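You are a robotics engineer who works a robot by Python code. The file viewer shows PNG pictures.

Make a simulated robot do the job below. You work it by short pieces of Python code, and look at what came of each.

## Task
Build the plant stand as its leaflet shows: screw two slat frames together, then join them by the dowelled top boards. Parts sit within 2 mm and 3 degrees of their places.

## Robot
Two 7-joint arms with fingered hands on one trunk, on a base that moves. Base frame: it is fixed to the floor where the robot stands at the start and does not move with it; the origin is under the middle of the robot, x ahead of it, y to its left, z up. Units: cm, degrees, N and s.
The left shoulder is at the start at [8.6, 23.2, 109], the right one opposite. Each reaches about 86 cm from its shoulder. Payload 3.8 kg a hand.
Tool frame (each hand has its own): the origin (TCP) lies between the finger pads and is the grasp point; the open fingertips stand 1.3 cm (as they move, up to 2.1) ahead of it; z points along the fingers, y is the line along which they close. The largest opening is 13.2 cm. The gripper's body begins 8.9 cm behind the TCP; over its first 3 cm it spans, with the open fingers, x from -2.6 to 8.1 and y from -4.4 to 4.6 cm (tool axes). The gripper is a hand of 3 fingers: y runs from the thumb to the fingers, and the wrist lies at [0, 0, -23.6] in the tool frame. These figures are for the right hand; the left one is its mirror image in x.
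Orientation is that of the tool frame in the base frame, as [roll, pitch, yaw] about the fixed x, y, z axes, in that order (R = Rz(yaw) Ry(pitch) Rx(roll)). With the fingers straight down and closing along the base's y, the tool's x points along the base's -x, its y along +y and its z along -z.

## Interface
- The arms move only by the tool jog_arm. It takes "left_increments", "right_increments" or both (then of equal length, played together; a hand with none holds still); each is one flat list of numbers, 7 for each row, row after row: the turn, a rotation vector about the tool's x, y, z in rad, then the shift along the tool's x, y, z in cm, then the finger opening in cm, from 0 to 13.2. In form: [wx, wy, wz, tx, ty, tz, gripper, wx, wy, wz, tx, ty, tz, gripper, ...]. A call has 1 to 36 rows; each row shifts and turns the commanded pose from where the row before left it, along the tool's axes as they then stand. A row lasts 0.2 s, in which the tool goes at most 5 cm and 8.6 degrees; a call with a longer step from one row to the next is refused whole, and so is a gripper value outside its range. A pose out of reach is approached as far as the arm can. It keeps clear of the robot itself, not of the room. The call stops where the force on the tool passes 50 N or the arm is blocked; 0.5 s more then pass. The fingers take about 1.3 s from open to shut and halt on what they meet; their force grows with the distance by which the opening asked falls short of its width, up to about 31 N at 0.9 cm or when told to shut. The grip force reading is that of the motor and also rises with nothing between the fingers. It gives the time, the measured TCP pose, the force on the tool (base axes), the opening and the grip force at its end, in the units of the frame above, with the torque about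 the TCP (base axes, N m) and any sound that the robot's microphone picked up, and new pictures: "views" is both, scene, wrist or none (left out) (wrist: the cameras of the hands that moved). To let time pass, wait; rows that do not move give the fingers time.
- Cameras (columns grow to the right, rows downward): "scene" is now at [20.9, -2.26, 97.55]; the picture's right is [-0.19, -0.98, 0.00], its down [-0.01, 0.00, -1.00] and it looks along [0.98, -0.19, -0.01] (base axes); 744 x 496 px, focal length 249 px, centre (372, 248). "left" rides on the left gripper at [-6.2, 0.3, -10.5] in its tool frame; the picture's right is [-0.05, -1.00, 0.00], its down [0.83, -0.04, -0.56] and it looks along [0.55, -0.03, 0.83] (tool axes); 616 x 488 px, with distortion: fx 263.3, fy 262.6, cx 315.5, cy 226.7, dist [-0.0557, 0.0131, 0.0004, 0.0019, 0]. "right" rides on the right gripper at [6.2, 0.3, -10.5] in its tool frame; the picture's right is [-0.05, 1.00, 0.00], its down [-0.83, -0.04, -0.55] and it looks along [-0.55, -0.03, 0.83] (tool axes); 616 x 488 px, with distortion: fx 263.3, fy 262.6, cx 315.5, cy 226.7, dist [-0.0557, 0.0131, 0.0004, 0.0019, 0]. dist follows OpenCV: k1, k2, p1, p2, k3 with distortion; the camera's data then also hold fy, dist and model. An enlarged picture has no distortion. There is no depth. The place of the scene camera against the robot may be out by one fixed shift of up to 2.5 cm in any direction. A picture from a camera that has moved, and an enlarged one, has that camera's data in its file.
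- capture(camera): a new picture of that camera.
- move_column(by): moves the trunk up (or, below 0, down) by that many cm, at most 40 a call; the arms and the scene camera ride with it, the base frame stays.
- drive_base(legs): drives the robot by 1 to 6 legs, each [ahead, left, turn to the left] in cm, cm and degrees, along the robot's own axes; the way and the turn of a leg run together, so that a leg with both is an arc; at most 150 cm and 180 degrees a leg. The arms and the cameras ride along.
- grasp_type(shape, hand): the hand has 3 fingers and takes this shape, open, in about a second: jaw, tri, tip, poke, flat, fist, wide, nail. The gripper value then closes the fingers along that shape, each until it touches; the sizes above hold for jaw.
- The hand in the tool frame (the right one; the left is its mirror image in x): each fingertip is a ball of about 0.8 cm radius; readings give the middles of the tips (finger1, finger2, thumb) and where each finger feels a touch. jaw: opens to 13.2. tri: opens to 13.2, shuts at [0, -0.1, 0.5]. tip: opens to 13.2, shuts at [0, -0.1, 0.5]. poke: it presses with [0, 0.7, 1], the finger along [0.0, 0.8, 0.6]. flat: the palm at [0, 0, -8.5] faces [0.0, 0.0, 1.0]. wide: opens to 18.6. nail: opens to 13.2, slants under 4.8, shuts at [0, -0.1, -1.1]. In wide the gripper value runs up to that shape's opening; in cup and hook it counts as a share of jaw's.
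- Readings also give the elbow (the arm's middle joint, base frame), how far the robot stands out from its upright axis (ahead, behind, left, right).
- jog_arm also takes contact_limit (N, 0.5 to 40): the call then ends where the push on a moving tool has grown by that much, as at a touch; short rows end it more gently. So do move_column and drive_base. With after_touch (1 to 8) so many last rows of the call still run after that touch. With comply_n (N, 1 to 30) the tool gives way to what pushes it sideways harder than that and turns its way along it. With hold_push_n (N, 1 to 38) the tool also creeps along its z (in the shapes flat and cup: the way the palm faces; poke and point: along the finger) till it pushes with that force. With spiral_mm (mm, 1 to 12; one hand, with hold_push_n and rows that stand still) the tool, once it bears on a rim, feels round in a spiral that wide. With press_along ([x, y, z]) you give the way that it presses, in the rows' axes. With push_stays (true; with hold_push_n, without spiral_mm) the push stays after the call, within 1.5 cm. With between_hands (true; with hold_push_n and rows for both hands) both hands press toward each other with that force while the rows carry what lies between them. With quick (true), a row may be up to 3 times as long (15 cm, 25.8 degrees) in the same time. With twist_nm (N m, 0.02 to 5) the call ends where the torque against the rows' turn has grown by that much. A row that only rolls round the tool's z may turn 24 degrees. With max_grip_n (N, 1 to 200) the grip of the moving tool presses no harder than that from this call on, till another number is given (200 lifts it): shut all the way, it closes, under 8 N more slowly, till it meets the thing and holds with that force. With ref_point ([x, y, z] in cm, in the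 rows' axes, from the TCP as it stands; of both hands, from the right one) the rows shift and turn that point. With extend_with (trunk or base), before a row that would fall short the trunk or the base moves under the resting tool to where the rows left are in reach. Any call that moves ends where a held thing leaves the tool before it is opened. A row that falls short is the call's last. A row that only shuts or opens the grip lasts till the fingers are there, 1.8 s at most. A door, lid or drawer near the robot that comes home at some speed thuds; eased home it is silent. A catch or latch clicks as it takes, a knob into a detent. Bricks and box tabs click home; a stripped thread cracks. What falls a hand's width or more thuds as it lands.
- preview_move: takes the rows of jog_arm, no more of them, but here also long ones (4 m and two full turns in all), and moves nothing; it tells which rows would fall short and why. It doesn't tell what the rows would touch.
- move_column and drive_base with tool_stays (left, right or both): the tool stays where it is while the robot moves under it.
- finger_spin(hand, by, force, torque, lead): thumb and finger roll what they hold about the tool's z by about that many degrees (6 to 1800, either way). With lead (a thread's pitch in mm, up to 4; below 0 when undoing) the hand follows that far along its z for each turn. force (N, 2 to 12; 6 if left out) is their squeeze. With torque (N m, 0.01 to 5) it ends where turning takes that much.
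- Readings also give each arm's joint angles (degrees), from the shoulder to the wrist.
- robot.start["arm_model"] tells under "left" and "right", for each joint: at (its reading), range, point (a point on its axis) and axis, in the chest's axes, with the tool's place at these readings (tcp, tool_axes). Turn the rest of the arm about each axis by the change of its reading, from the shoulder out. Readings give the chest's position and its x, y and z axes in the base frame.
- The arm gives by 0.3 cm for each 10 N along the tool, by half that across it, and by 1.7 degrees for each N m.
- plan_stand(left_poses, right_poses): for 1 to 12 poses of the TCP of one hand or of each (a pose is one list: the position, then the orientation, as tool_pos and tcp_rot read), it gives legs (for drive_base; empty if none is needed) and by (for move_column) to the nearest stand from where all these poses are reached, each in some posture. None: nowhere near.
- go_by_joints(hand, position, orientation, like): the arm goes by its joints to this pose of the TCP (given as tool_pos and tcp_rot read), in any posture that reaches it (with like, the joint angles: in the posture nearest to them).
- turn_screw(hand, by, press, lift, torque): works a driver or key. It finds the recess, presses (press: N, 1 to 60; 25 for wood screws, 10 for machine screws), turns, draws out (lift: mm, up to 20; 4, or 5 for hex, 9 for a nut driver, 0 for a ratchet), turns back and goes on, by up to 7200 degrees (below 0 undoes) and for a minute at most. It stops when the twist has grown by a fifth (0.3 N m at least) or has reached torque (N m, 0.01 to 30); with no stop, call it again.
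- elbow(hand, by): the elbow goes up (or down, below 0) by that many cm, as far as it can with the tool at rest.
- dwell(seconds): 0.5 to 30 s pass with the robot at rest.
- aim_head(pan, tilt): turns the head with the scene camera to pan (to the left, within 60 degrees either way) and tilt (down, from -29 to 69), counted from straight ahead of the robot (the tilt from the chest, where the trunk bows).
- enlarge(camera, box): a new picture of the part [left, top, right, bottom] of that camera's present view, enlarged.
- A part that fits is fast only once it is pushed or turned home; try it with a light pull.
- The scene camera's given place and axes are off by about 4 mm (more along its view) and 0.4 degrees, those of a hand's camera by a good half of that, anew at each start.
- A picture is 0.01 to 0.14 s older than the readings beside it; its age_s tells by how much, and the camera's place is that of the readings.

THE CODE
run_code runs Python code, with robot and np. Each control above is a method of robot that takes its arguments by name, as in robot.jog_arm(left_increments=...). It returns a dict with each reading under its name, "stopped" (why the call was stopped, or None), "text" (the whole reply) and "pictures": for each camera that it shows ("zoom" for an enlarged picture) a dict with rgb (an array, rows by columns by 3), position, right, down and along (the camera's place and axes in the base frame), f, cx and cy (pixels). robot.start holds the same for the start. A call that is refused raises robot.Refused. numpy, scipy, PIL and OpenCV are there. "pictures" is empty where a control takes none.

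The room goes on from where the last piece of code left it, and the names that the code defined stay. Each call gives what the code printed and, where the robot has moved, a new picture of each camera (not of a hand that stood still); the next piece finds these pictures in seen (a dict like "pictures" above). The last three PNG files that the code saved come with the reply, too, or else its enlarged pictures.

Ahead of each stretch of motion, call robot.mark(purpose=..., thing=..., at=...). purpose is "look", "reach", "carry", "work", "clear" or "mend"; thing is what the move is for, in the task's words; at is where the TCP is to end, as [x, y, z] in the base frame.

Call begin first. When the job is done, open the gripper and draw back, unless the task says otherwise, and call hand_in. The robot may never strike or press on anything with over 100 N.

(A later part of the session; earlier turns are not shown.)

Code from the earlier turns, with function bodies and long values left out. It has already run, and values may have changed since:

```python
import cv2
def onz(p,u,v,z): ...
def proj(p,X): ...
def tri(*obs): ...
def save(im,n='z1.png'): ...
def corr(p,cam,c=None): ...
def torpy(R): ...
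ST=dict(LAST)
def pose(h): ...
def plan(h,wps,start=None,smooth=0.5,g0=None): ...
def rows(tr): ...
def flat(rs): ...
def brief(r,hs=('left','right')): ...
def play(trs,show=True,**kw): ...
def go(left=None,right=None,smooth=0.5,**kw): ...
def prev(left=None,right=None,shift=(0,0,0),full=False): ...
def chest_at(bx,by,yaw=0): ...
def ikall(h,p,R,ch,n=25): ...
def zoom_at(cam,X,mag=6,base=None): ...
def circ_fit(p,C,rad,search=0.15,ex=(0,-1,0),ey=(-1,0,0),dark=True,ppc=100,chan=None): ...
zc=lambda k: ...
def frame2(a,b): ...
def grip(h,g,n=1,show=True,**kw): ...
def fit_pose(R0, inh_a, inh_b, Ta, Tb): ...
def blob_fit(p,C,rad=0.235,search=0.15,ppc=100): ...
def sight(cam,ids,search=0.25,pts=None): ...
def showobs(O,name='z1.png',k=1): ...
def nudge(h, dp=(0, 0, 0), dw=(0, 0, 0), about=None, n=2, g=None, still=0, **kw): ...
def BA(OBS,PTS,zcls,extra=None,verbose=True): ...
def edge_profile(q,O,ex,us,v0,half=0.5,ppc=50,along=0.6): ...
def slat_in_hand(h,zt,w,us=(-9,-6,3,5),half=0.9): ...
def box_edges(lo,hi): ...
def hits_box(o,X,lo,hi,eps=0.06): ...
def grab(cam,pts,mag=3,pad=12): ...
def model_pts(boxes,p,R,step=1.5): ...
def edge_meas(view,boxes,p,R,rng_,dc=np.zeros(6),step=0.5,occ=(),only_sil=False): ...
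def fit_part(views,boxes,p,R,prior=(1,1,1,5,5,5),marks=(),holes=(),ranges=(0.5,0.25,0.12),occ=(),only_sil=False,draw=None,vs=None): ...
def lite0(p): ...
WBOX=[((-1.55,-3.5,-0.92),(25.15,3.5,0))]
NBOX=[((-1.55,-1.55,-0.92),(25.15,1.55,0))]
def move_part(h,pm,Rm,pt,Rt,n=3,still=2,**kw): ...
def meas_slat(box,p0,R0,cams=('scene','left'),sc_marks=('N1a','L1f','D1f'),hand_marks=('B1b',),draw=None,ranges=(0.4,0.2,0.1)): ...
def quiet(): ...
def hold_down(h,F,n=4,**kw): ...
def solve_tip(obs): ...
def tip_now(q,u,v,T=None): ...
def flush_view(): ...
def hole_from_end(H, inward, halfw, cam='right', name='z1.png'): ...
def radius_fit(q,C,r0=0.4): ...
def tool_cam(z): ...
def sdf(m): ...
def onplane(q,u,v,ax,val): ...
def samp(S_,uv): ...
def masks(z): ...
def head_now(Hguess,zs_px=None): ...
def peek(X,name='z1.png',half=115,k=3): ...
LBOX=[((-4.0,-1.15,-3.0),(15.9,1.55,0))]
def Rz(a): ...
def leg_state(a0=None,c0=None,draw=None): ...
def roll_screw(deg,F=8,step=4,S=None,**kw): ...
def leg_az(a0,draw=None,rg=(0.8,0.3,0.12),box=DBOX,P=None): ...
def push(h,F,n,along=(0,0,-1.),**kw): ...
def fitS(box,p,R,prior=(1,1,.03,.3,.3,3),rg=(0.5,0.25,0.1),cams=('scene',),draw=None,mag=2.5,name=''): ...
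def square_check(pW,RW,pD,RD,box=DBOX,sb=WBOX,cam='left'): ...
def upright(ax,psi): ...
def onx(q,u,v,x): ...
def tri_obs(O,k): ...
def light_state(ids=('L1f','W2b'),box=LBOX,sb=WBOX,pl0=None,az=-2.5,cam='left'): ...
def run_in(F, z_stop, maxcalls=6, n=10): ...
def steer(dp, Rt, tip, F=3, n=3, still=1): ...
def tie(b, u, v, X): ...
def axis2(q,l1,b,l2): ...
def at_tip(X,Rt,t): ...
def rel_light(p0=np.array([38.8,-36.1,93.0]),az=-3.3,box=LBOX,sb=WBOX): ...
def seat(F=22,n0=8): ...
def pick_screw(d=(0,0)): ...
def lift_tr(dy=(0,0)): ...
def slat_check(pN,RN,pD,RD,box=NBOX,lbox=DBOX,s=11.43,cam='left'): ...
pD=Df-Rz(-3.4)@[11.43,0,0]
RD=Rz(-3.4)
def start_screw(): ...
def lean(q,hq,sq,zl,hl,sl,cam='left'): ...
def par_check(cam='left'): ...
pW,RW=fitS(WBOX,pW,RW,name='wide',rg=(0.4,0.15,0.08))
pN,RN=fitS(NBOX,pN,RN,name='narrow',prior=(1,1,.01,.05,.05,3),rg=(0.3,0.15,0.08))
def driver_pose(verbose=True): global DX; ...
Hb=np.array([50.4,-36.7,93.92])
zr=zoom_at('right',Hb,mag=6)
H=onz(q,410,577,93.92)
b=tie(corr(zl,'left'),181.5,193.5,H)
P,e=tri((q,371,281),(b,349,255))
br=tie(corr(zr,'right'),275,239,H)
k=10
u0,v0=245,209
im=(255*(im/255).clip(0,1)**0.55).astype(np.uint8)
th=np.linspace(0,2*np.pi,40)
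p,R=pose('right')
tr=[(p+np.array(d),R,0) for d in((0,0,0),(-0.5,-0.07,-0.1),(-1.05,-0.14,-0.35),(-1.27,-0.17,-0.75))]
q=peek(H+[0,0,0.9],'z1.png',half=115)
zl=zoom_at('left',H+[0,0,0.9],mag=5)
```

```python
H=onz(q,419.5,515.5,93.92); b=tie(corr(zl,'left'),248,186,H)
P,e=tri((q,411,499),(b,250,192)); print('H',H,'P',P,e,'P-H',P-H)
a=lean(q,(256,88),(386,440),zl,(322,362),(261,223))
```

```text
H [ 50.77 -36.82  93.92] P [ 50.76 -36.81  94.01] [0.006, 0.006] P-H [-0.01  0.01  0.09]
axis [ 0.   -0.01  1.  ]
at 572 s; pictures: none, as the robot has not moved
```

```python
r=nudge('right',(0,0,-1.4),n=6,contact_limit=2.5)
q=peek(H+[0,0,0.7],'z1.png',half=115)
zl=zoom_at('left',H+[0,0,0.7],mag=6); save(zl['rgb'],'z2.png')
```

```text
t=574.2 stopped=stopped in row 6 (right hand): the force on the tool changed by as much as was asked; the commanded pose now lies on the row's line, as far along as the tool got
 right pos [50.83, -36.87, 109.38] rot [179.7, -1.2, -90.0] F [1.7, -0.9, -3.4] T [0.01, -0.03, 0.02] w 3.75 gf 31.2 q [109.2, 28.0, -70.9, 78.7, -76.4, 97.9, 75.2] elb [41.05, -64.21, 128.85]
  right joints allow a turn about the tool's z of: [100.0, -240.0]
  stopped in row 6 (right hand): the force on the tool changed by as much as was asked; the commanded pose now lies on the row's line, as far along as the tool got
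  left_still pressing with: 8
  left_touch: [[-1.49, 0.22, 1.22], -, -]
  right_touch: [[1.12, 2.06, 0.51], [-1.19, 2.31, 0.61], [-0.04, -1.98, 0.21]]
  right err [0.01 0.14 0.42] 0.14 deg
at 574 s; pictures: scene, right, z1.png, z2.png
```

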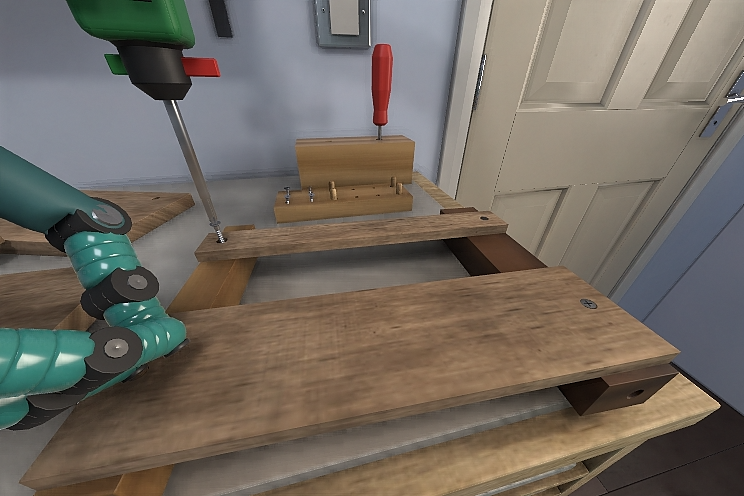

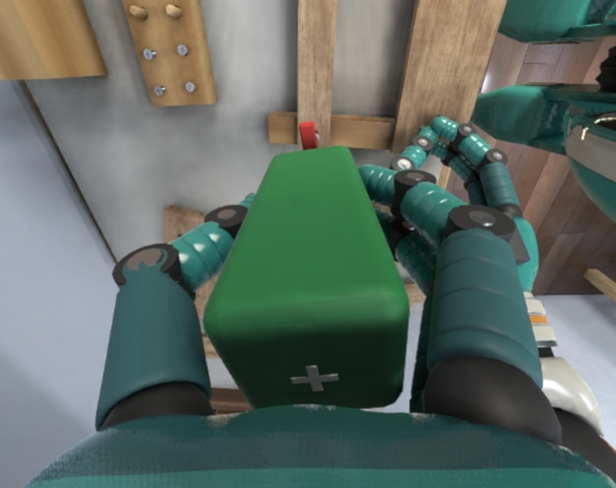

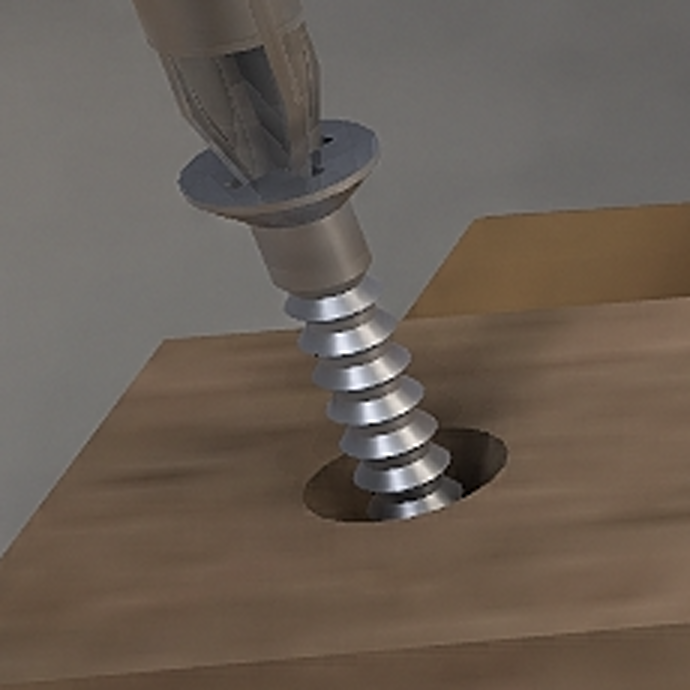

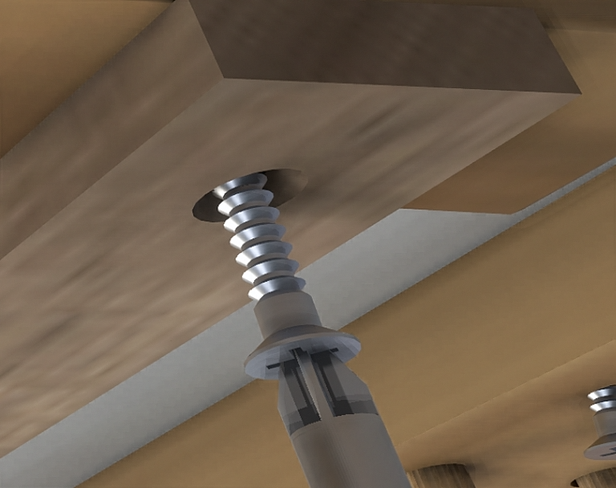

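```python
H=onz(q,405.5,474.5,93.92); b=tie(corr(zl,'left'),249,195.5,H)
Hd,e=tri((q,279,170),(b,302.5,354)); print('H',H,'head',Hd,e,Hd-H)
a=lean(q,(279,170),(402,467),zl,(302.5,354),(246,204))
print('point',Hd-2.5*a-H)
r=robot.dwell(seconds=0.5) if False else None
print(ST['right_force'] if 'right_force' in ST else ST.keys())
```

```text
H [ 50.84 -36.82  93.92] head [ 50.7  -36.84  95.55] [0.004, 0.004] [-0.14 -0.01  1.63]
axis [-0.06  0.    1.  ]
point [ 0.01 -0.01 -0.87]
[1.7, -0.9, -3.4]
at 574 s; pictures: none, as the robot has not moved
```

```python
print('left H',onz(corr(zl,'left'),249,195.5,93.92), pose('left')[0])
r=nudge('right',(0.13,0,-0.05),n=2,still=1)
q=peek(H+[0,0,0.7],'z1.png',half=115)
zl=zoom_at('left',H+[0,0,0.7],mag=6); save(zl['rgb'],'z2.png')
```

```text
left H [ 50.73 -37.05  93.92] [ 39.87 -36.34  95.63]
t=574.8 stopped=None
 right pos [51.01, -36.96, 109.62] rot [179.7, -1.2, -90.1] F [-0.6, 0.9, -3.0] T [0.0, 0.02, 0.0] w 3.75 gf 31.1 q [109.3, 27.8, -70.9, 78.1, -76.4, 98.0, 74.9] elb [40.63, -64.07, 128.72]
  right joints allow a turn about the tool's z of: [100.0, -240.0]
  left_still pressing with: 8
  left_touch: [[-1.44, 0.18, 1.15], -, -]
  right_touch: [[1.08, 2.03, 0.45], [-1.2, 2.31, 0.61], [0.04, -2.01, 0.3]]
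  right err [ 0.05 -0.09  0.29] 0.10 deg
at 575 s; pictures: scene, z1.png, z2.png
```

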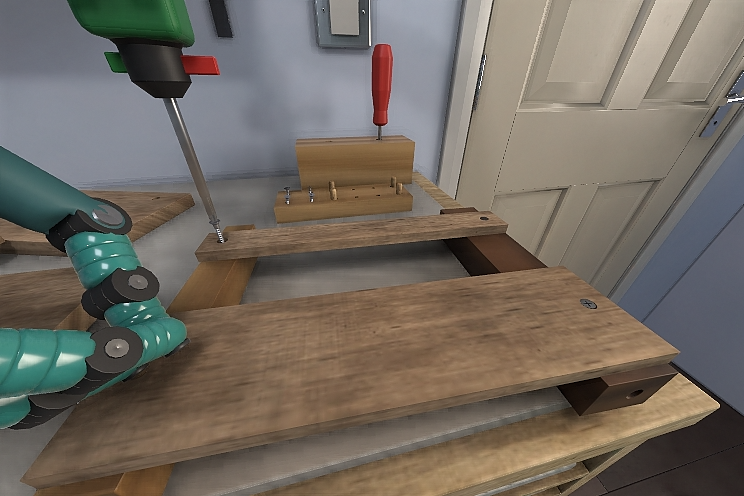

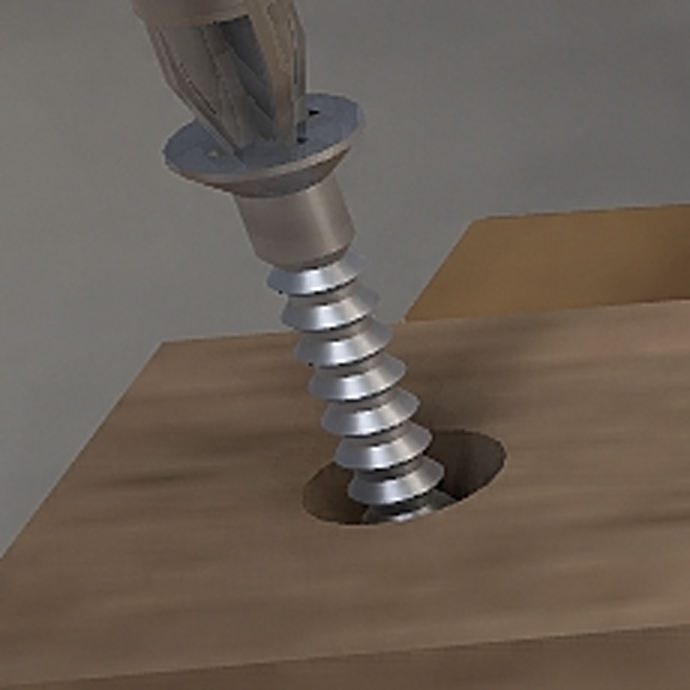

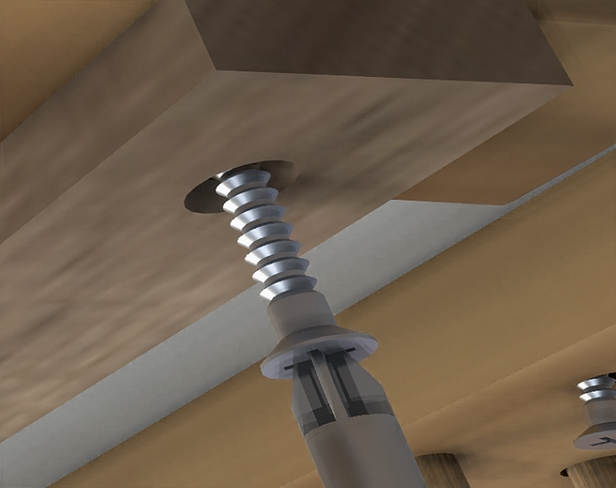

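```python
H=onz(q,404.5,477.5,93.92); b=tie(corr(zl,'left'),241.5,186.5,H)
Hd,e=tri((q,264.5,142),(b,319.5,357)); print('H',H,'head',Hd,e,Hd-H)
a=lean(q,(264.5,142),(396,484),zl,(319.5,357),(243.5,185))
print('point',(Hd-2.5*a-H).round(3), onz(corr(zl,'left'),241.5,186.5,93.92))
```

```text
H [ 50.84 -36.84  93.92] head [ 50.82 -36.81  95.68] [0.016, 0.016] [-0.03  0.03  1.76]
axis [-0.01 -0.    1.  ]
point [-0.01  0.04 -0.74] [ 50.63 -36.92  93.92]
at 575 s; pictures: none, as the robot has not moved
```

```python
robot.mark(purpose='work',thing='screw',at=[51.0,-36.96,107.8])
r=nudge('right',(0,0,-0.48),n=3,still=1)
q=peek(H+[0,0,0.7],'z1.png',half=115)
zl=zoom_at('left',H+[0,0,0.7],mag=6); save(zl['rgb'],'z2.png')
```

```text
t=576.0 stopped=None
 right pos [50.95, -36.84, 109.22] rot [179.7, -1.2, -90.0] F [-0.6, -0.7, 1.5] T [-0.07, 0.1, 0.05] w 3.75 gf 31.0 q [109.0, 27.9, -71.0, 78.4, -76.5, 97.8, 75.0] elb [40.9, -63.72, 128.83]
  right joints allow a turn about the tool's z of: [100.0, -240.0]
  left_still pressing with: 8
  left_touch: [[-1.55, 0.21, 1.14], -, -]
  right_touch: [[1.06, 2.14, 0.49], [-1.2, 2.3, 0.58], [-0.07, -1.95, 0.25]]
  right err [-0.06  0.12  0.08] 0.10 deg
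at 576 s; pictures: scene, z1.png, z2.png
```

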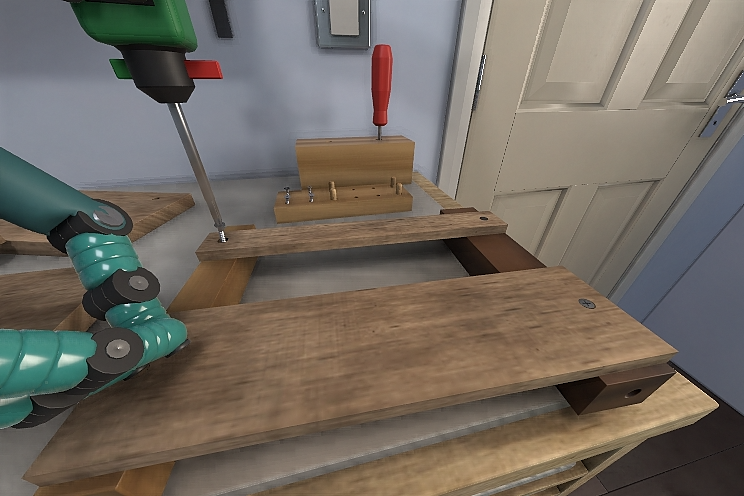

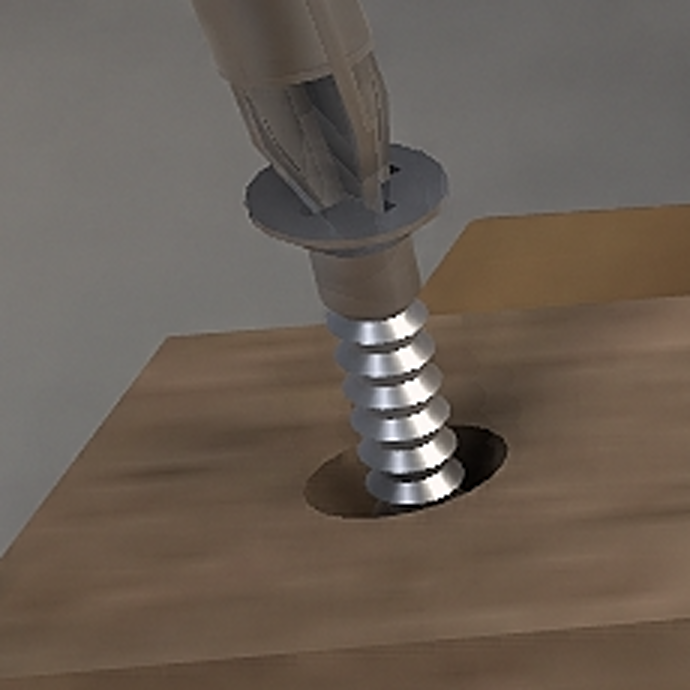

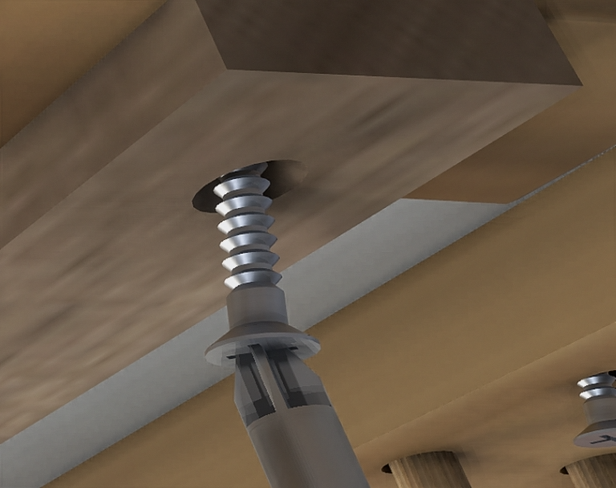

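```python
H=onz(q,406.5,471.5,93.92); b=tie(corr(zl,'left'),249,186.5,H)
Hd,e=tri((q,347,196),(b,262.5,351)); print('H',H,'head',Hd,e,Hd-H)
a=lean(q,(347,196),(415,481),zl,(262.5,351),(242,187))
print('point',(Hd-2.5*a-H).round(3), onz(corr(zl,'left'),249,186.5,93.92))
driver_pose()
```

```text
H [ 50.93 -36.86  93.92] head [ 50.66 -37.13  95.46] [0.009, 0.009] [-0.26 -0.27  1.54]
axis [-0.14 -0.15  0.98]
point [ 0.1   0.1  -0.91] [ 50.7  -36.94  93.92]
driver shift [ 0.23  0.15 -1.64 -0.85 -0.   -4.51] tip [ 0.03  0.06 14.01] axis deg [0.2  0.01] rms 0.91 cross True
at 576 s; pictures: 1471_zoom.png
```

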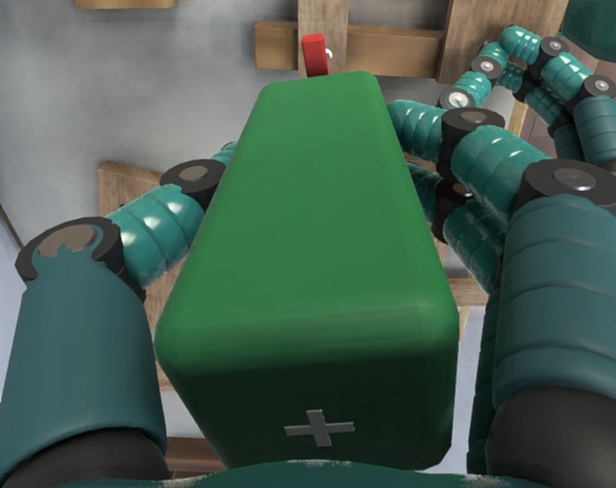

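```python
import os,glob
fs=sorted(glob.glob('*.png'),key=os.path.getmtime); print(len(fs),os.getcwd(),fs[-30:])
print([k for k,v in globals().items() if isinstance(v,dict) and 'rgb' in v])
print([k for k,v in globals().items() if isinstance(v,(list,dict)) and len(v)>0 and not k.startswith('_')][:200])
```

```text
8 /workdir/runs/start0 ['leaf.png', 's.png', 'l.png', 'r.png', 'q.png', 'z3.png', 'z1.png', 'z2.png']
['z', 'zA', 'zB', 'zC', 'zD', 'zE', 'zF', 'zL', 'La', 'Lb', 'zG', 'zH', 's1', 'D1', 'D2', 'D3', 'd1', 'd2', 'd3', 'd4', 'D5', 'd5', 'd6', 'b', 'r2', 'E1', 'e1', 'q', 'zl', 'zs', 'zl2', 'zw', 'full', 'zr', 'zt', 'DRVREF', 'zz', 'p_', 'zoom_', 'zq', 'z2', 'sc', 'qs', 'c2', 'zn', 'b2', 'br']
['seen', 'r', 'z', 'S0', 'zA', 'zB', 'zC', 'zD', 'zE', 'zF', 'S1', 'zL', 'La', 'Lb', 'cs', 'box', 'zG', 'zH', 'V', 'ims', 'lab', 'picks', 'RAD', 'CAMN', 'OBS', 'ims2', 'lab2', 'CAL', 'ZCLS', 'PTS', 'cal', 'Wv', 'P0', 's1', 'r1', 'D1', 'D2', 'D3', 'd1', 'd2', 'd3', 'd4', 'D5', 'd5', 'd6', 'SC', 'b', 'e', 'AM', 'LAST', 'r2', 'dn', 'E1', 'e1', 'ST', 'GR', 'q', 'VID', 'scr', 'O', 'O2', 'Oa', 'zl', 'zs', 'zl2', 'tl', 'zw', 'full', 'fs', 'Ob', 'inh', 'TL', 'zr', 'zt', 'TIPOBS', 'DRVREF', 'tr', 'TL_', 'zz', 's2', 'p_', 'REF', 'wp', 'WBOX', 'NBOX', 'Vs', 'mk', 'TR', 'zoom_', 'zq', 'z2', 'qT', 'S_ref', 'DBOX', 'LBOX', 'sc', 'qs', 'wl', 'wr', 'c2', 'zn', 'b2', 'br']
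at 576 s; pictures: none, as the robot has not moved
```

```python
k=14; u0,v0=253,217
im=cv2.resize(zr['rgb'][v0:v0+44,u0:u0+44],None,fx=k,fy=k,interpolation=cv2.INTER_LANCZOS4).astype(np.float32)
im=((im-8)/(110-8)).clip(0,1)**0.7*255
save(im.astype(np.uint8),'z1.png')
# any stored pictures that see the light legs' pilots
names=[k for k,v in globals().items() if isinstance(v,dict) and 'rgb' in v and 'position' in v]
for n in names:
    p_=globals()[n]
    try:
        print(n,np.round(p_['position'],1),np.round(p_['along'],2),round(p_['f']),p_['rgb'].shape)
    except Exception as e: print(n,e)
```

```text
z [ 48.7 -66.  120.5] [ 0.03  0.54 -0.84] 387 (488, 616, 3)
zA [20.9 -2.3 97.6] [ 0.98 -0.19 -0.01] 618 (496, 744, 3)
zB [ 21.7 -33.6 125.5] [ 0.56 -0.03 -0.83] 578 (488, 616, 3)
zC [ 50.    2.1 121.9] [-0.55 -0.03 -0.83] 573 (488, 616, 3)
zD [20.9 -2.3 97.6] [ 0.98 -0.19 -0.01] 1237 (496, 744, 3)
zE [20.9 -2.3 97.6] [ 0.98 -0.19 -0.01] 1237 (496, 744, 3)
zF [ 21.7 -33.6 125.5] [ 0.56 -0.03 -0.83] 737 (488, 616, 3)
zL [ 22.4  -2.3 111.5] [ 0.98 -0.19 -0.01] 742 (496, 744, 3)
La [ 22.4  -2.3 111.5] [ 0.98 -0.19 -0.01] 1767 (496, 744, 3)
Lb [ 22.4  -2.3 111.5] [ 0.98 -0.19 -0.01] 1686 (496, 744, 3)
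zG [ 22.4  -2.3 111.5] [ 0.98 -0.19 -0.01] 714 (496, 744, 3)
zH [ 22.  -33.6 135.9] [ 0.55 -0.02 -0.83] 745 (488, 616, 3)
s1 [ 24.3  -2.6 111.6] [ 0.98 -0.19 -0.01] 249 (496, 744, 3)
D1 [ 20.9  -4.1 104.3] [ 0.75 -0.3  -0.59] 1237 (496, 744, 3)
D2 [ 21.8 -33.5 136.1] [ 0.55 -0.03 -0.83] 1210 (488, 616, 3)
D3 [ 20.9  -4.1 104.3] [ 0.75 -0.3  -0.59] 1496 (496, 744, 3)
d1 [ 22.9  -4.6 103.9] [ 0.75 -0.3  -0.59] 1237 (496, 744, 3)
d2 [ 21.7 -33.5 136.3] [ 0.55 -0.03 -0.83] 1210 (488, 616, 3)
d3 [ 22.9  -4.6 103.9] [ 0.75 -0.3  -0.59] 1496 (496, 744, 3)
d4 [ 24.3  -2.6 111.6] [ 0.98 -0.19 -0.01] 997 (496, 744, 3)
D5 [ 21.8 -33.5 136.1] [ 0.55 -0.03 -0.83] 1734 (488, 616, 3)
d5 [ 21.7 -33.5 136.3] [ 0.55 -0.03 -0.83] 1734 (488, 616, 3)
d6 [ 24.3  -2.6 111.6] [ 0.98 -0.19 -0.01] 997 (496, 744, 3)
b [ 40.  -25.8 101.4] [-0.01 -0.9  -0.44] 1450 (488, 616, 3)
r2 [ 21.7 -33.5 136.3] [ 0.55 -0.03 -0.83] 263 (488, 616, 3)
E1 [ 21.8 -33.5 136.1] [ 0.55 -0.03 -0.83] 1442 (488, 616, 3)
e1 [ 21.7 -33.5 136.3] [ 0.55 -0.03 -0.83] 1442 (488, 616, 3)
q [ 30.6 -44.2 104.7] [ 0.81 -0.22 -0.54] 4488 (690, 690, 3)
zl [ 39.8 -25.8 101.6] [-0.01 -0.9  -0.44] 1450 (488, 616, 3)
zs [ 28.5 -43.9 105. ] [ 0.81 -0.22 -0.55] 727 (496, 744, 3)
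zl2 [ 56.5 -26.  132.3] [-0.55 -0.03 -0.83] 675 (488, 616, 3)
zw [ 56.5 -26.  132.3] [-0.55 -0.03 -0.83] 759 (488, 616, 3)
full [ 56.5 -26.  132.3] [-0.55 -0.03 -0.83] 263 (488, 616, 3)
zr [ 52.  -42.7 121.7] [ 0.03  0.54 -0.84] 1531 (488, 616, 3)
zt [ 25.7 -36.1 105.3] [ 0.6  -0.62 -0.5 ] 1546 (496, 744, 3)
DRVREF [ 68.6 -48.6 123.7] [ 0.55  0.   -0.83] 445 (488, 616, 3)
zz [ 64.5  14.6 103.3] [-0.55  0.01 -0.83] 712 (488, 616, 3)
p_ [ 64.5  14.6 103.3] [-0.55  0.01 -0.83] 712 (488, 616, 3)
zoom_ [ 38.4 -66.  124.3] [ 0.04  0.55 -0.83] 1523 (488, 616, 3)
zq [ 38.2 -66.  124.6] [ 0.04  0.55 -0.84] 1525 (488, 616, 3)
z2 [ 25.7 -36.1 105.5] [ 0.6  -0.62 -0.5 ] 997 (496, 744, 3)
sc [ 25.7 -36.1 105.3] [ 0.6  -0.62 -0.5 ] 249 (496, 744, 3)
qs [ 27.6 -36.9 105. ] [ 0.6  -0.62 -0.5 ] 249 (496, 744, 3)
c2 [ 50.1 -66.2 122.5] [ 0.03  0.54 -0.84] 1528 (488, 616, 3)
zn [ 25.7 -36.1 105.3] [ 0.6  -0.62 -0.5 ] 1546 (496, 744, 3)
b2 [ 49.6 -42.2 103. ] [-0.   -0.56 -0.83] 1487 (488, 616, 3)
br [ 51.7 -42.7 122. ] [ 0.03  0.54 -0.84] 1531 (488, 616, 3)
at 576 s; pictures: z1.png
```

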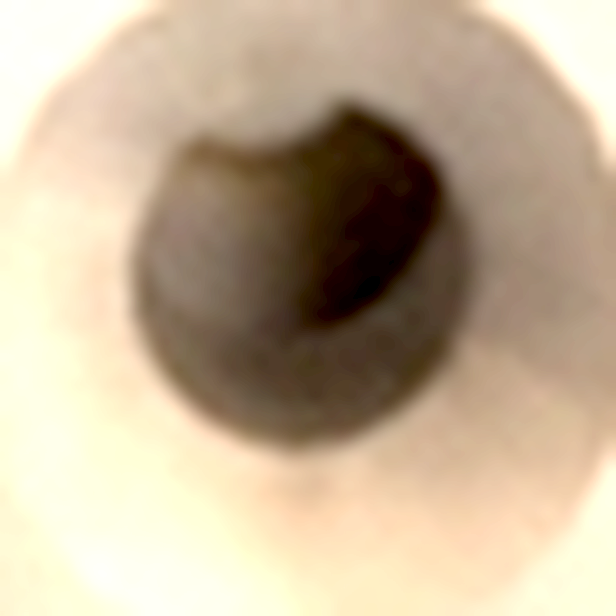

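```python
cr_=corr(zr,'right'); Hr=onz(cr_,275,239,93.92)
g=cv2.GaussianBlur(zr['rgb'].astype(np.float32),(0,0),0.6)
def vedge(u,v0,v1,ch=None):
    col=g[v0:v1,u-3:u+4].mean(1); d=np.abs(np.gradient(col,axis=0)).sum(1); i=d.argmax(); w=d[max(i-2,0):i+3]; return v0+max(i-2,0)+(w*np.arange(len(w))).sum()/w.sum()
for u in(60,100,400,450,500,580):
    v=vedge(u,285,335); X=onz(cr_,u,v,93.0); print('outer',u,round(v,1),(X-Hr).round(3))
for u in(250,290,330):
    v=vedge(u,318,340); X=onz(cr_,u,v,93.92); print('slat end',u,round(v,1),(X-Hr).round(3))
for u in(60,100,150,400,450,500,580):
    v0=int(141+(u-25)*0.052); v=vedge(u,v0-8,v0+9); X=onz(cr_,u,v,93.0); print('inner top',u,round(v,1),(X-Hr).round(3))
for u in(60,100,150,400,450,500,580):
    v0=int(114+(u-25)*0.052); v=vedge(u,v0-8,v0+9); X=onz(cr_,u,v,90.0); print('inner bottom',u,round(v,1),(X-Hr).round(3))
im=cv2.resize(zr['rgb'][100:350,0:400],None,fx=2.5,fy=2.5,interpolation=cv2.INTER_CUBIC); save(im,'z1.png')
```

```text
outer 60 294.4 [ 3.95  0.95 -0.92]
outer 100 296.5 [ 3.21  1.03 -0.92]
outer 400 313.2 [-2.3   1.63 -0.92]
outer 450 316.2 [-3.23  1.74 -0.92]
outer 500 319.1 [-4.16  1.84 -0.92]
outer 580 323.5 [-5.65  2.   -0.92]
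slat end 250 328.7 [0.49 1.52 0.  ]
slat end 290 329.3 [-0.23  1.57  0.  ]
slat end 330 330.7 [-0.94  1.63  0.  ]
inner top 60 138.5 [ 3.67 -1.68 -0.92]
inner top 100 140.3 [ 2.98 -1.62 -0.92]
inner top 150 144.0 [ 2.11 -1.51 -0.92]
inner top 400 159.9 [-2.26 -1.02 -0.92]
inner top 450 162.6 [-3.14 -0.92 -0.92]
inner top 500 165.7 [-4.03 -0.83 -0.92]
inner top 580 169.4 [-5.44 -0.69 -0.92]
inner bottom 60 113.2 [ 3.91 -1.69 -3.92]
inner bottom 100 117.9 [ 3.15 -1.57 -3.92]
inner bottom 150 118.5 [ 2.2  -1.51 -3.92]
inner bottom 400 133.1 [-2.59 -0.99 -3.92]
inner bottom 450 136.9 [-3.55 -0.87 -3.92]
inner bottom 500 139.1 [-4.51 -0.78 -3.92]
inner bottom 580 143.5 [-6.06 -0.62 -3.92]
at 576 s; pictures: z1.png
```

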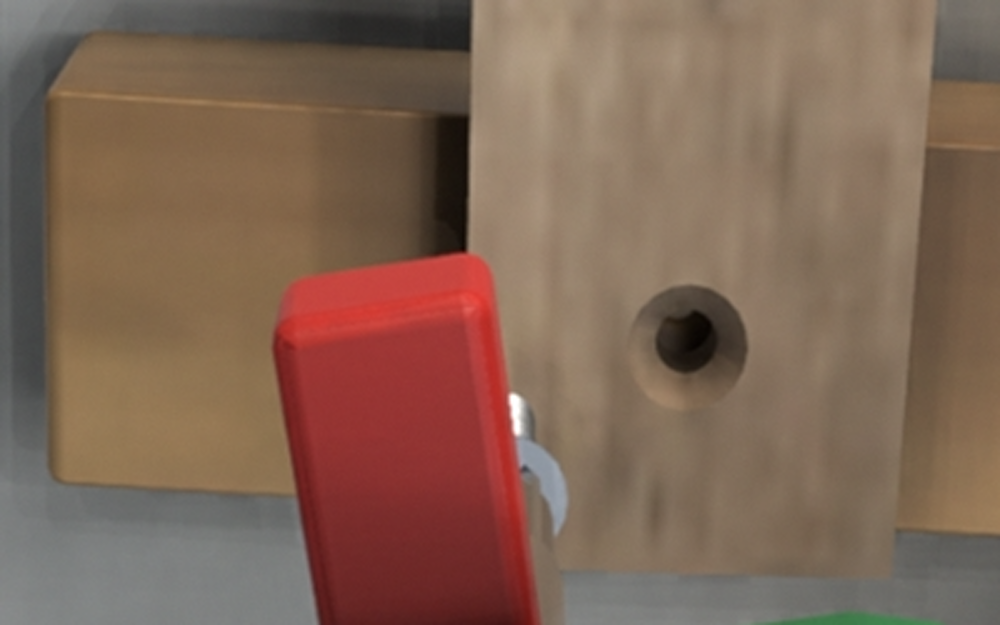

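```python
print(pW,torpy(RW),pN,torpy(RN),pD,torpy(RD))
pW,RW=fitS(WBOX,pW,RW,name='wide',rg=(0.6,0.3,0.1))
pN,RN=fitS(NBOX,pN+[0.2,0,0],RN,name='narrow',rg=(0.6,0.3,0.1),draw='z1.png')
print('hole b wide',pW+RW@[23.55,0,0],'narrow',pN+RN@[23.55,0,0])
pL0=pW+RW@[23.55,0,-0.92]
V=grab('right',np.vstack([model_pts(WBOX,pW,RW),model_pts(NBOX,pN,RN),model_pts(LBOX,pL0,Rz(-5))]),2.0)
a=fit_part([V],NBOX,pN,RN,prior=(1,1,.02,.1,.05,3),ranges=(0.5,0.25,0.1),vs=[1e-4]*6); print('N',a[0],torpy(a[1]),a[0]+a[1]@[23.55,0,0])
b_=fit_part([V],WBOX,pW,RW,prior=(1,1,.02,.1,.05,3),ranges=(0.5,0.25,0.1),vs=[1e-4]*6); print('W',b_[0],torpy(b_[1]),b_[0]+b_[1]@[23.55,0,0])
c_=fit_part([V],LBOX,pL0,Rz(-5),prior=(1,1,.01,.05,.05,3),ranges=(0.5,0.25,0.1),vs=[1e-4]*6,draw='z2.png'); print('L',c_[0],torpy(c_[1]),c_[0]+c_[1]@[11.43,0,0])
```

```text
[ 37.42 -59.3   93.94] [-0.01  0.04 86.2 ] [ 48.84 -60.22  93.92] [ 0.05  0.02 86.19] [ 37.51 -59.52  93.  ] [ 0.   0.  -3.4]
fit n [175] mad [0.004] sd [0.02 0.03 0.02 0.09 0.11 0.06] view corr [[0.0, -0.0, -0.0, -0.0, -0.0, 0.0]]
wide [ 37.52 -59.21  93.94] [-0.03  0.07 85.04]
fit n [173] mad [0.006] sd [0.04 0.05 0.02 0.15 0.16 0.26] view corr [[-0.0, -0.0, -0.0, 0.0, -0.0, 0.0]]
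narrow [ 48.91 -60.33  93.92] [ 0.07  0.06 84.88]
hole b wide [ 39.56 -35.75  93.91] narrow [ 51.01 -36.88  93.9 ]
fit n [47] mad [0.021] sd [0.09 1.   0.02 0.1  0.05 0.11] view corr [[-0.0, -0.0, 0.0, 0.0, 0.0, 0.0]]
N [ 49.02 -60.36  93.93] [ 0.08 -0.04 85.02] [ 51.07 -36.9   93.95]
fit n [31] mad [0.014] sd [0.05 0.04 0.02 0.09 0.05 0.15] view corr [[0.0, -0.0, 0.0, 0.0, -0.0, -0.0]]
W [ 37.99 -59.15  93.94] [-0.02  0.04 86.69] [ 39.35 -35.64  93.92]
fit n [66] mad [0.012] sd [0.02 0.02 0.01 0.05 0.05 0.09] view corr [[0.0, 0.0, -0.0, 0.0, -0.0, -0.0]]
L [ 39.77 -35.65  92.99] [ 0.    0.   -6.32] [ 51.13 -36.91  92.98]
at 576 s; pictures: z1.png, z2.png
```

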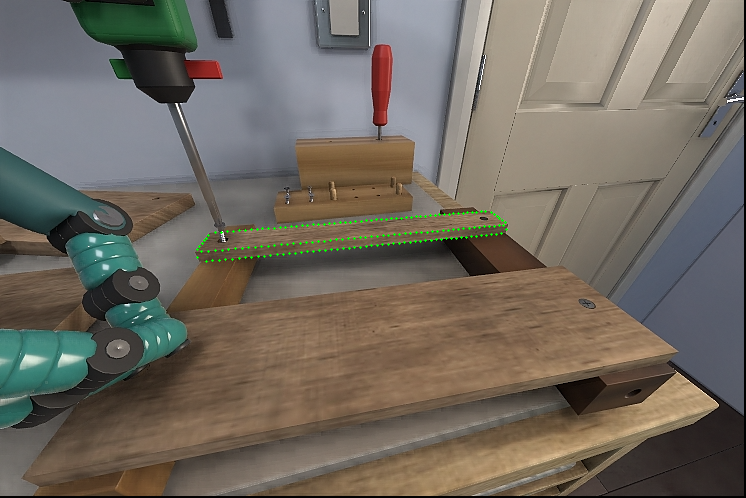

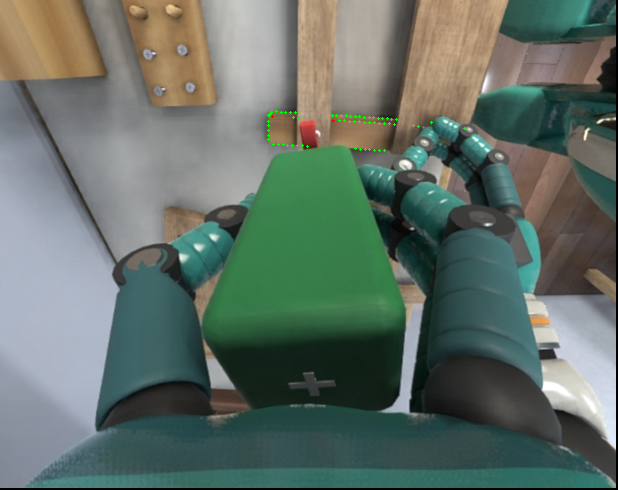

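```python
robot.mark(purpose='mend',thing='screw',at=[47.0,-54.0,113.0])
r=nudge('right',(0.12,0.1,0.55),n=3,still=1)
q=peek(H+[0,0,0.9],'z1.png',half=115)
zl=zoom_at('left',H+[0,0,0.9],mag=6); save(zl['rgb'],'z2.png')
```

```text
t=576.9 stopped=None
 right pos [51.21, -36.76, 109.54] rot [179.6, -1.2, -90.1] F [0.8, -0.4, -3.9] T [-0.02, -0.01, 0.01] w 3.80 gf 31.4 q [109.4, 27.6, -71.0, 77.5, -76.4, 98.2, 74.6] elb [40.62, -63.79, 129.03]
  right joints allow a turn about the tool's z of: [100.0, -240.0]
  left_still pressing with: 8
  left_touch: [[-1.48, 0.16, 1.09], -, -]
  right_touch: [[1.11, 2.07, 0.45], [-1.18, 2.29, 0.6], [0.0, -1.96, 0.25]]
  right err [ 0.14 -0.02 -0.23] 0.14 deg
at 577 s; pictures: scene, z1.png, z2.png
```

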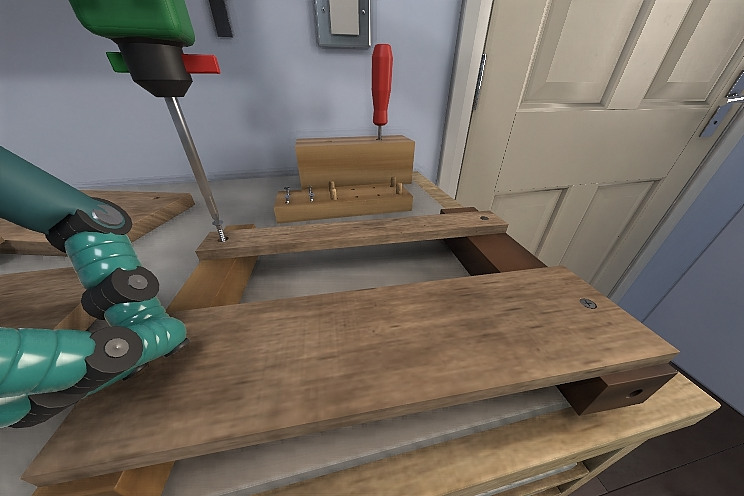

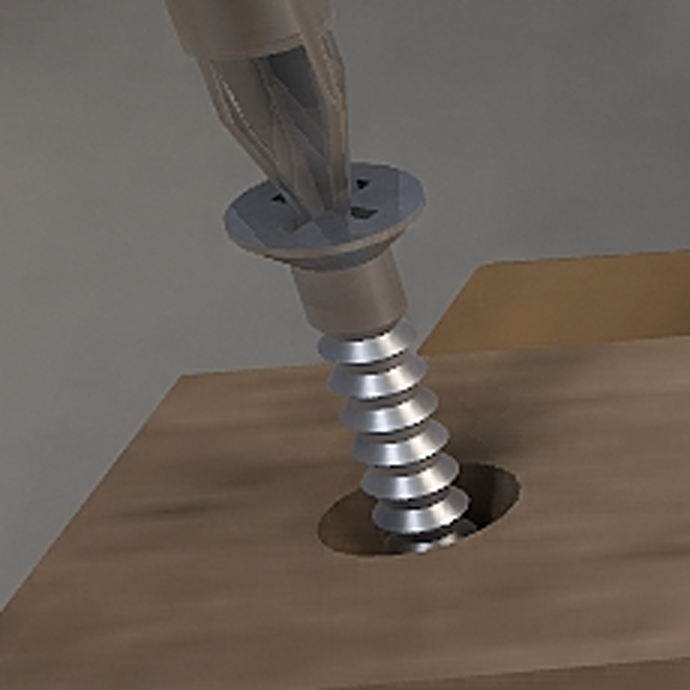

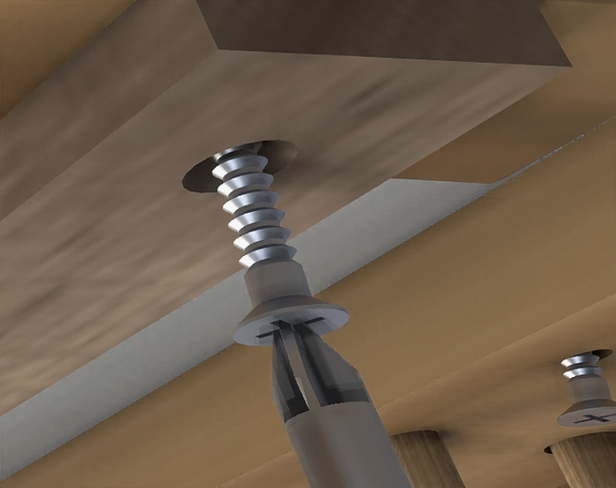

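```python
H=onz(q,419.5,509.5,93.92); b=tie(corr(zl,'left'),240,166,H)
Hd,e=tri((q,325,210),(b,291,325)); print('H',H,'head',Hd,e,Hd-H)
a=lean(q,(325,210),(421,514),zl,(291,325),(240,166))
print('point',(Hd-2.5*a-H).round(3))
print(driver_pose())
```

```text
H [ 51.03 -36.86  93.92] head [ 50.95 -36.97  95.5 ] [0.006, 0.006] [-0.08 -0.1   1.58]
axis [-0.05 -0.06  1.  ]
point [ 0.04  0.06 -0.91]
driver shift [ 0.25  0.16 -1.61 -0.66 -0.41 -4.45] tip [-0.07  0.02 14.04] axis deg [-0.21 -0.16] rms 0.9 cross True
(array([-0.07,  0.02, 14.04]), array([-0., -0.,  1.]))
at 577 s; pictures: 1488_zoom.png
```

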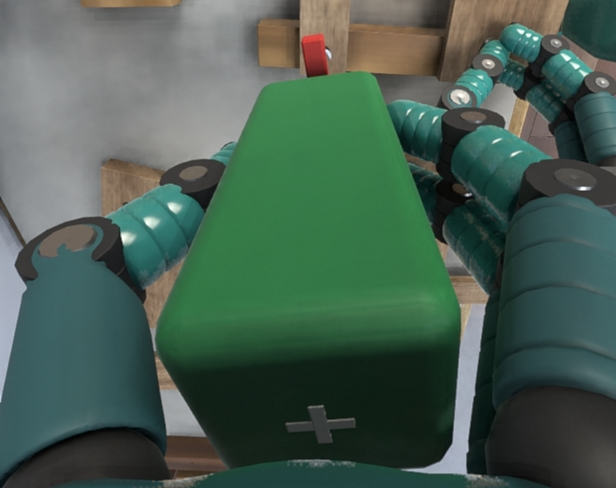

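```python
r=nudge('right',(0.08,0.14,-0.22),n=3,still=1)
q=peek(H+[0,0,0.9],'z1.png',half=115)
zl=zoom_at('left',H+[0,0,0.9],mag=6); save(zl['rgb'],'z2.png'); print(r['left_force'],r['left_tool_pos'])
```

```text
t=577.8 stopped=None
 right pos [51.36, -36.64, 109.32] rot [179.7, -1.2, -90.2] F [-0.8, -0.1, -3.8] T [0.01, -0.01, 0.01] w 3.80 gf 30.9 q [109.3, 27.4, -71.1, 77.2, -76.6, 98.0, 74.3] elb [40.75, -63.58, 128.82]
  right joints allow a turn about the tool's z of: [100.0, -240.0]
  left_still pressing with: 8
  left_touch: [[-1.52, 0.21, 1.06], -, -]
  right_touch: [[1.07, 2.08, 0.44], [-1.15, 2.34, 0.65], [0.0, -1.99, 0.29]]
  right err [ 0.07 -0.02 -0.  ] 0.14 deg
[-1.3, -0.7, 7.1] [39.91, -36.32, 95.6]
at 578 s; pictures: scene, z1.png, z2.png
```

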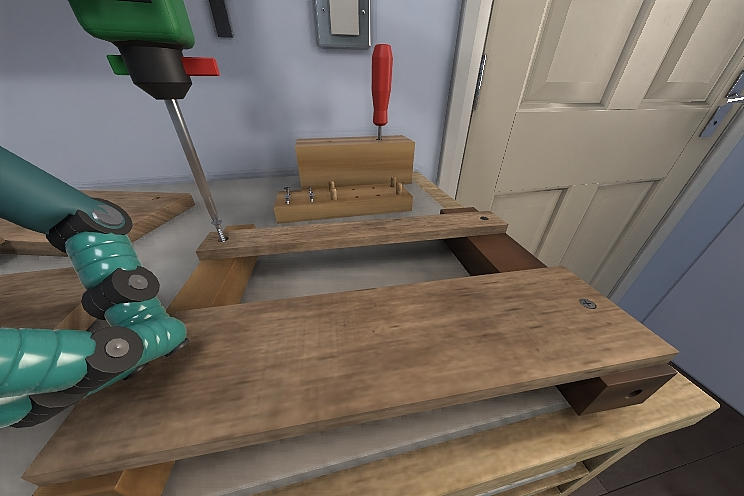

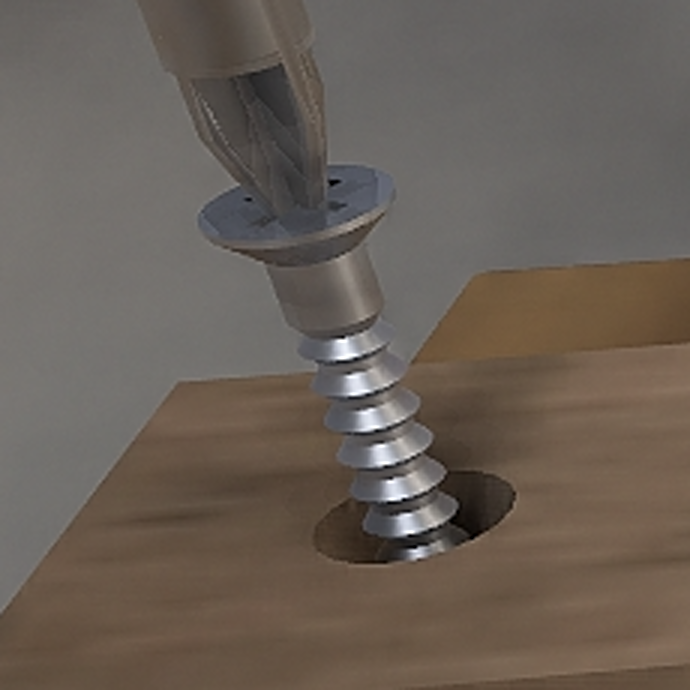

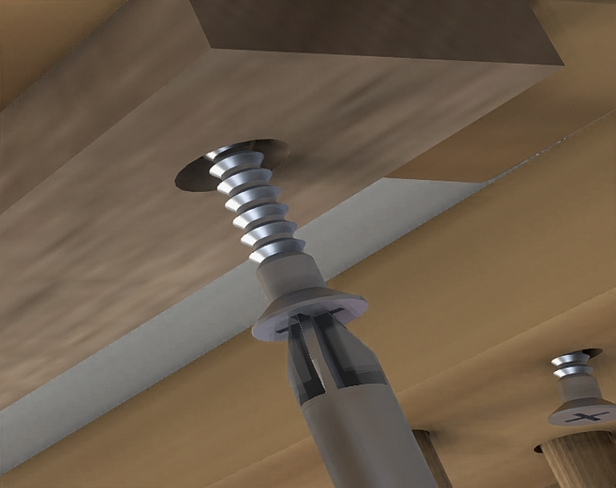

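```python
H=onz(q,415,517,93.92); b=tie(corr(zl,'left'),232.5,165,H)
Hd,e=tri((q,297,207),(b,309.5,320)); print('H',H,'head',Hd,e,Hd-H)
a=lean(q,(297,207),(411,519),zl,(309.5,320),(237,164))
print('point',(Hd-2.5*a-H).round(3), onz(corr(zl,'left'),232.5,165,93.92))
```

```text
H [ 51.05 -36.86  93.92] head [ 51.09 -36.85  95.52] [0.013, 0.013] [0.04 0.01 1.6 ]
axis [ 0.01 -0.01  1.  ]
point [ 0.01  0.03 -0.9 ] [ 50.8  -36.93  93.92]
at 578 s; pictures: none, as the robot has not moved
```

```python
r=push('right',3,3); print(r['right_tool_pos'],r['right_force'])
q=peek(H+[0,0,0.9],'z1.png',half=115)
zl=zoom_at('left',H+[0,0,0.9],mag=6); save(zl['rgb'],'z2.png')
```

```text
[51.22, -36.68, 109.15] [0.1, -0.2, -0.6]
at 579 s; pictures: scene, z1.png, z2.png
```

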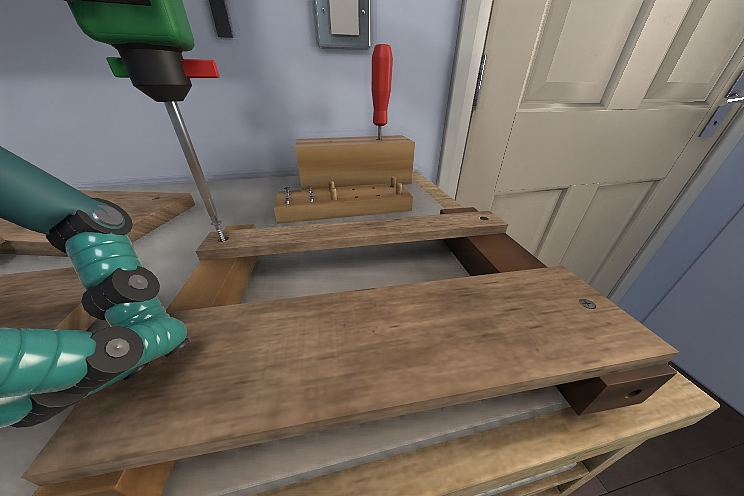

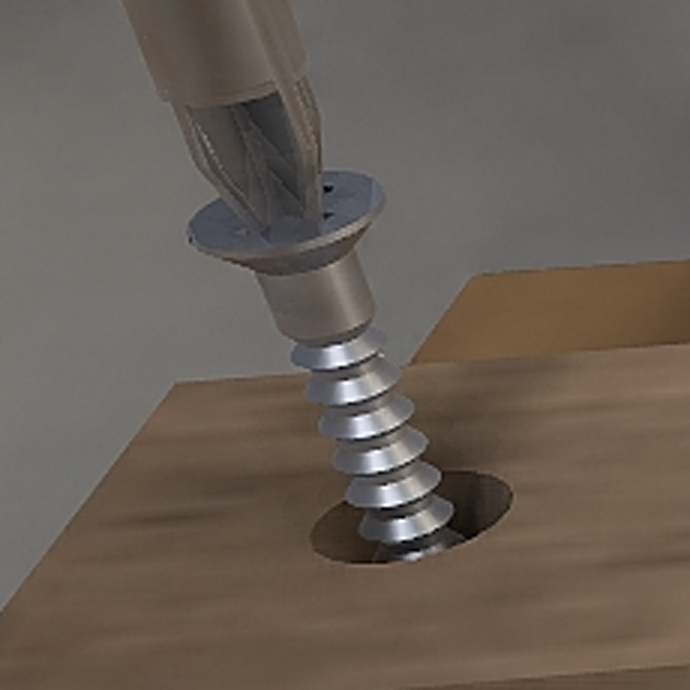

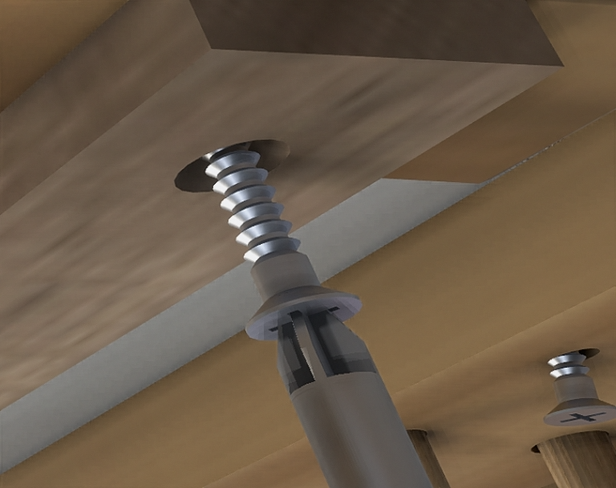

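```python
p,R=pose('right')
r=play({'right':[(p+[0,0,dz],R,0) for dz in(0,0.25,0.55,0.95,1.5,2.0)]})
q=peek(H+[0,0,1.3],'z1.png',half=150,k=2)
zl=zoom_at('left',H+[0,0,1.3],mag=4); save(zl['rgb'],'z2.png')
```

```text
t=580.3 stopped=None
 right pos [51.28, -36.74, 111.08] rot [179.7, -1.2, -90.1] F [-0.6, -0.4, -3.4] T [-0.01, 0.02, -0.01] w 3.80 gf 31.5 q [110.9, 27.4, -70.3, 75.7, -75.5, 99.6, 73.7] elb [40.56, -63.42, 129.86]
  right joints allow a turn about the tool's z of: [100.0, -240.0]
  left_still pressing with: 8
  left_touch: [[-1.53, 0.21, 1.13], -, -]
  right_touch: [[1.09, 2.15, 0.49], [-1.17, 2.23, 0.6], [0.04, -1.98, 0.3]]
  right err [ 0.06 -0.06 -0.07] 0.10 deg
at 580 s; pictures: scene, right, z1.png, z2.png
```

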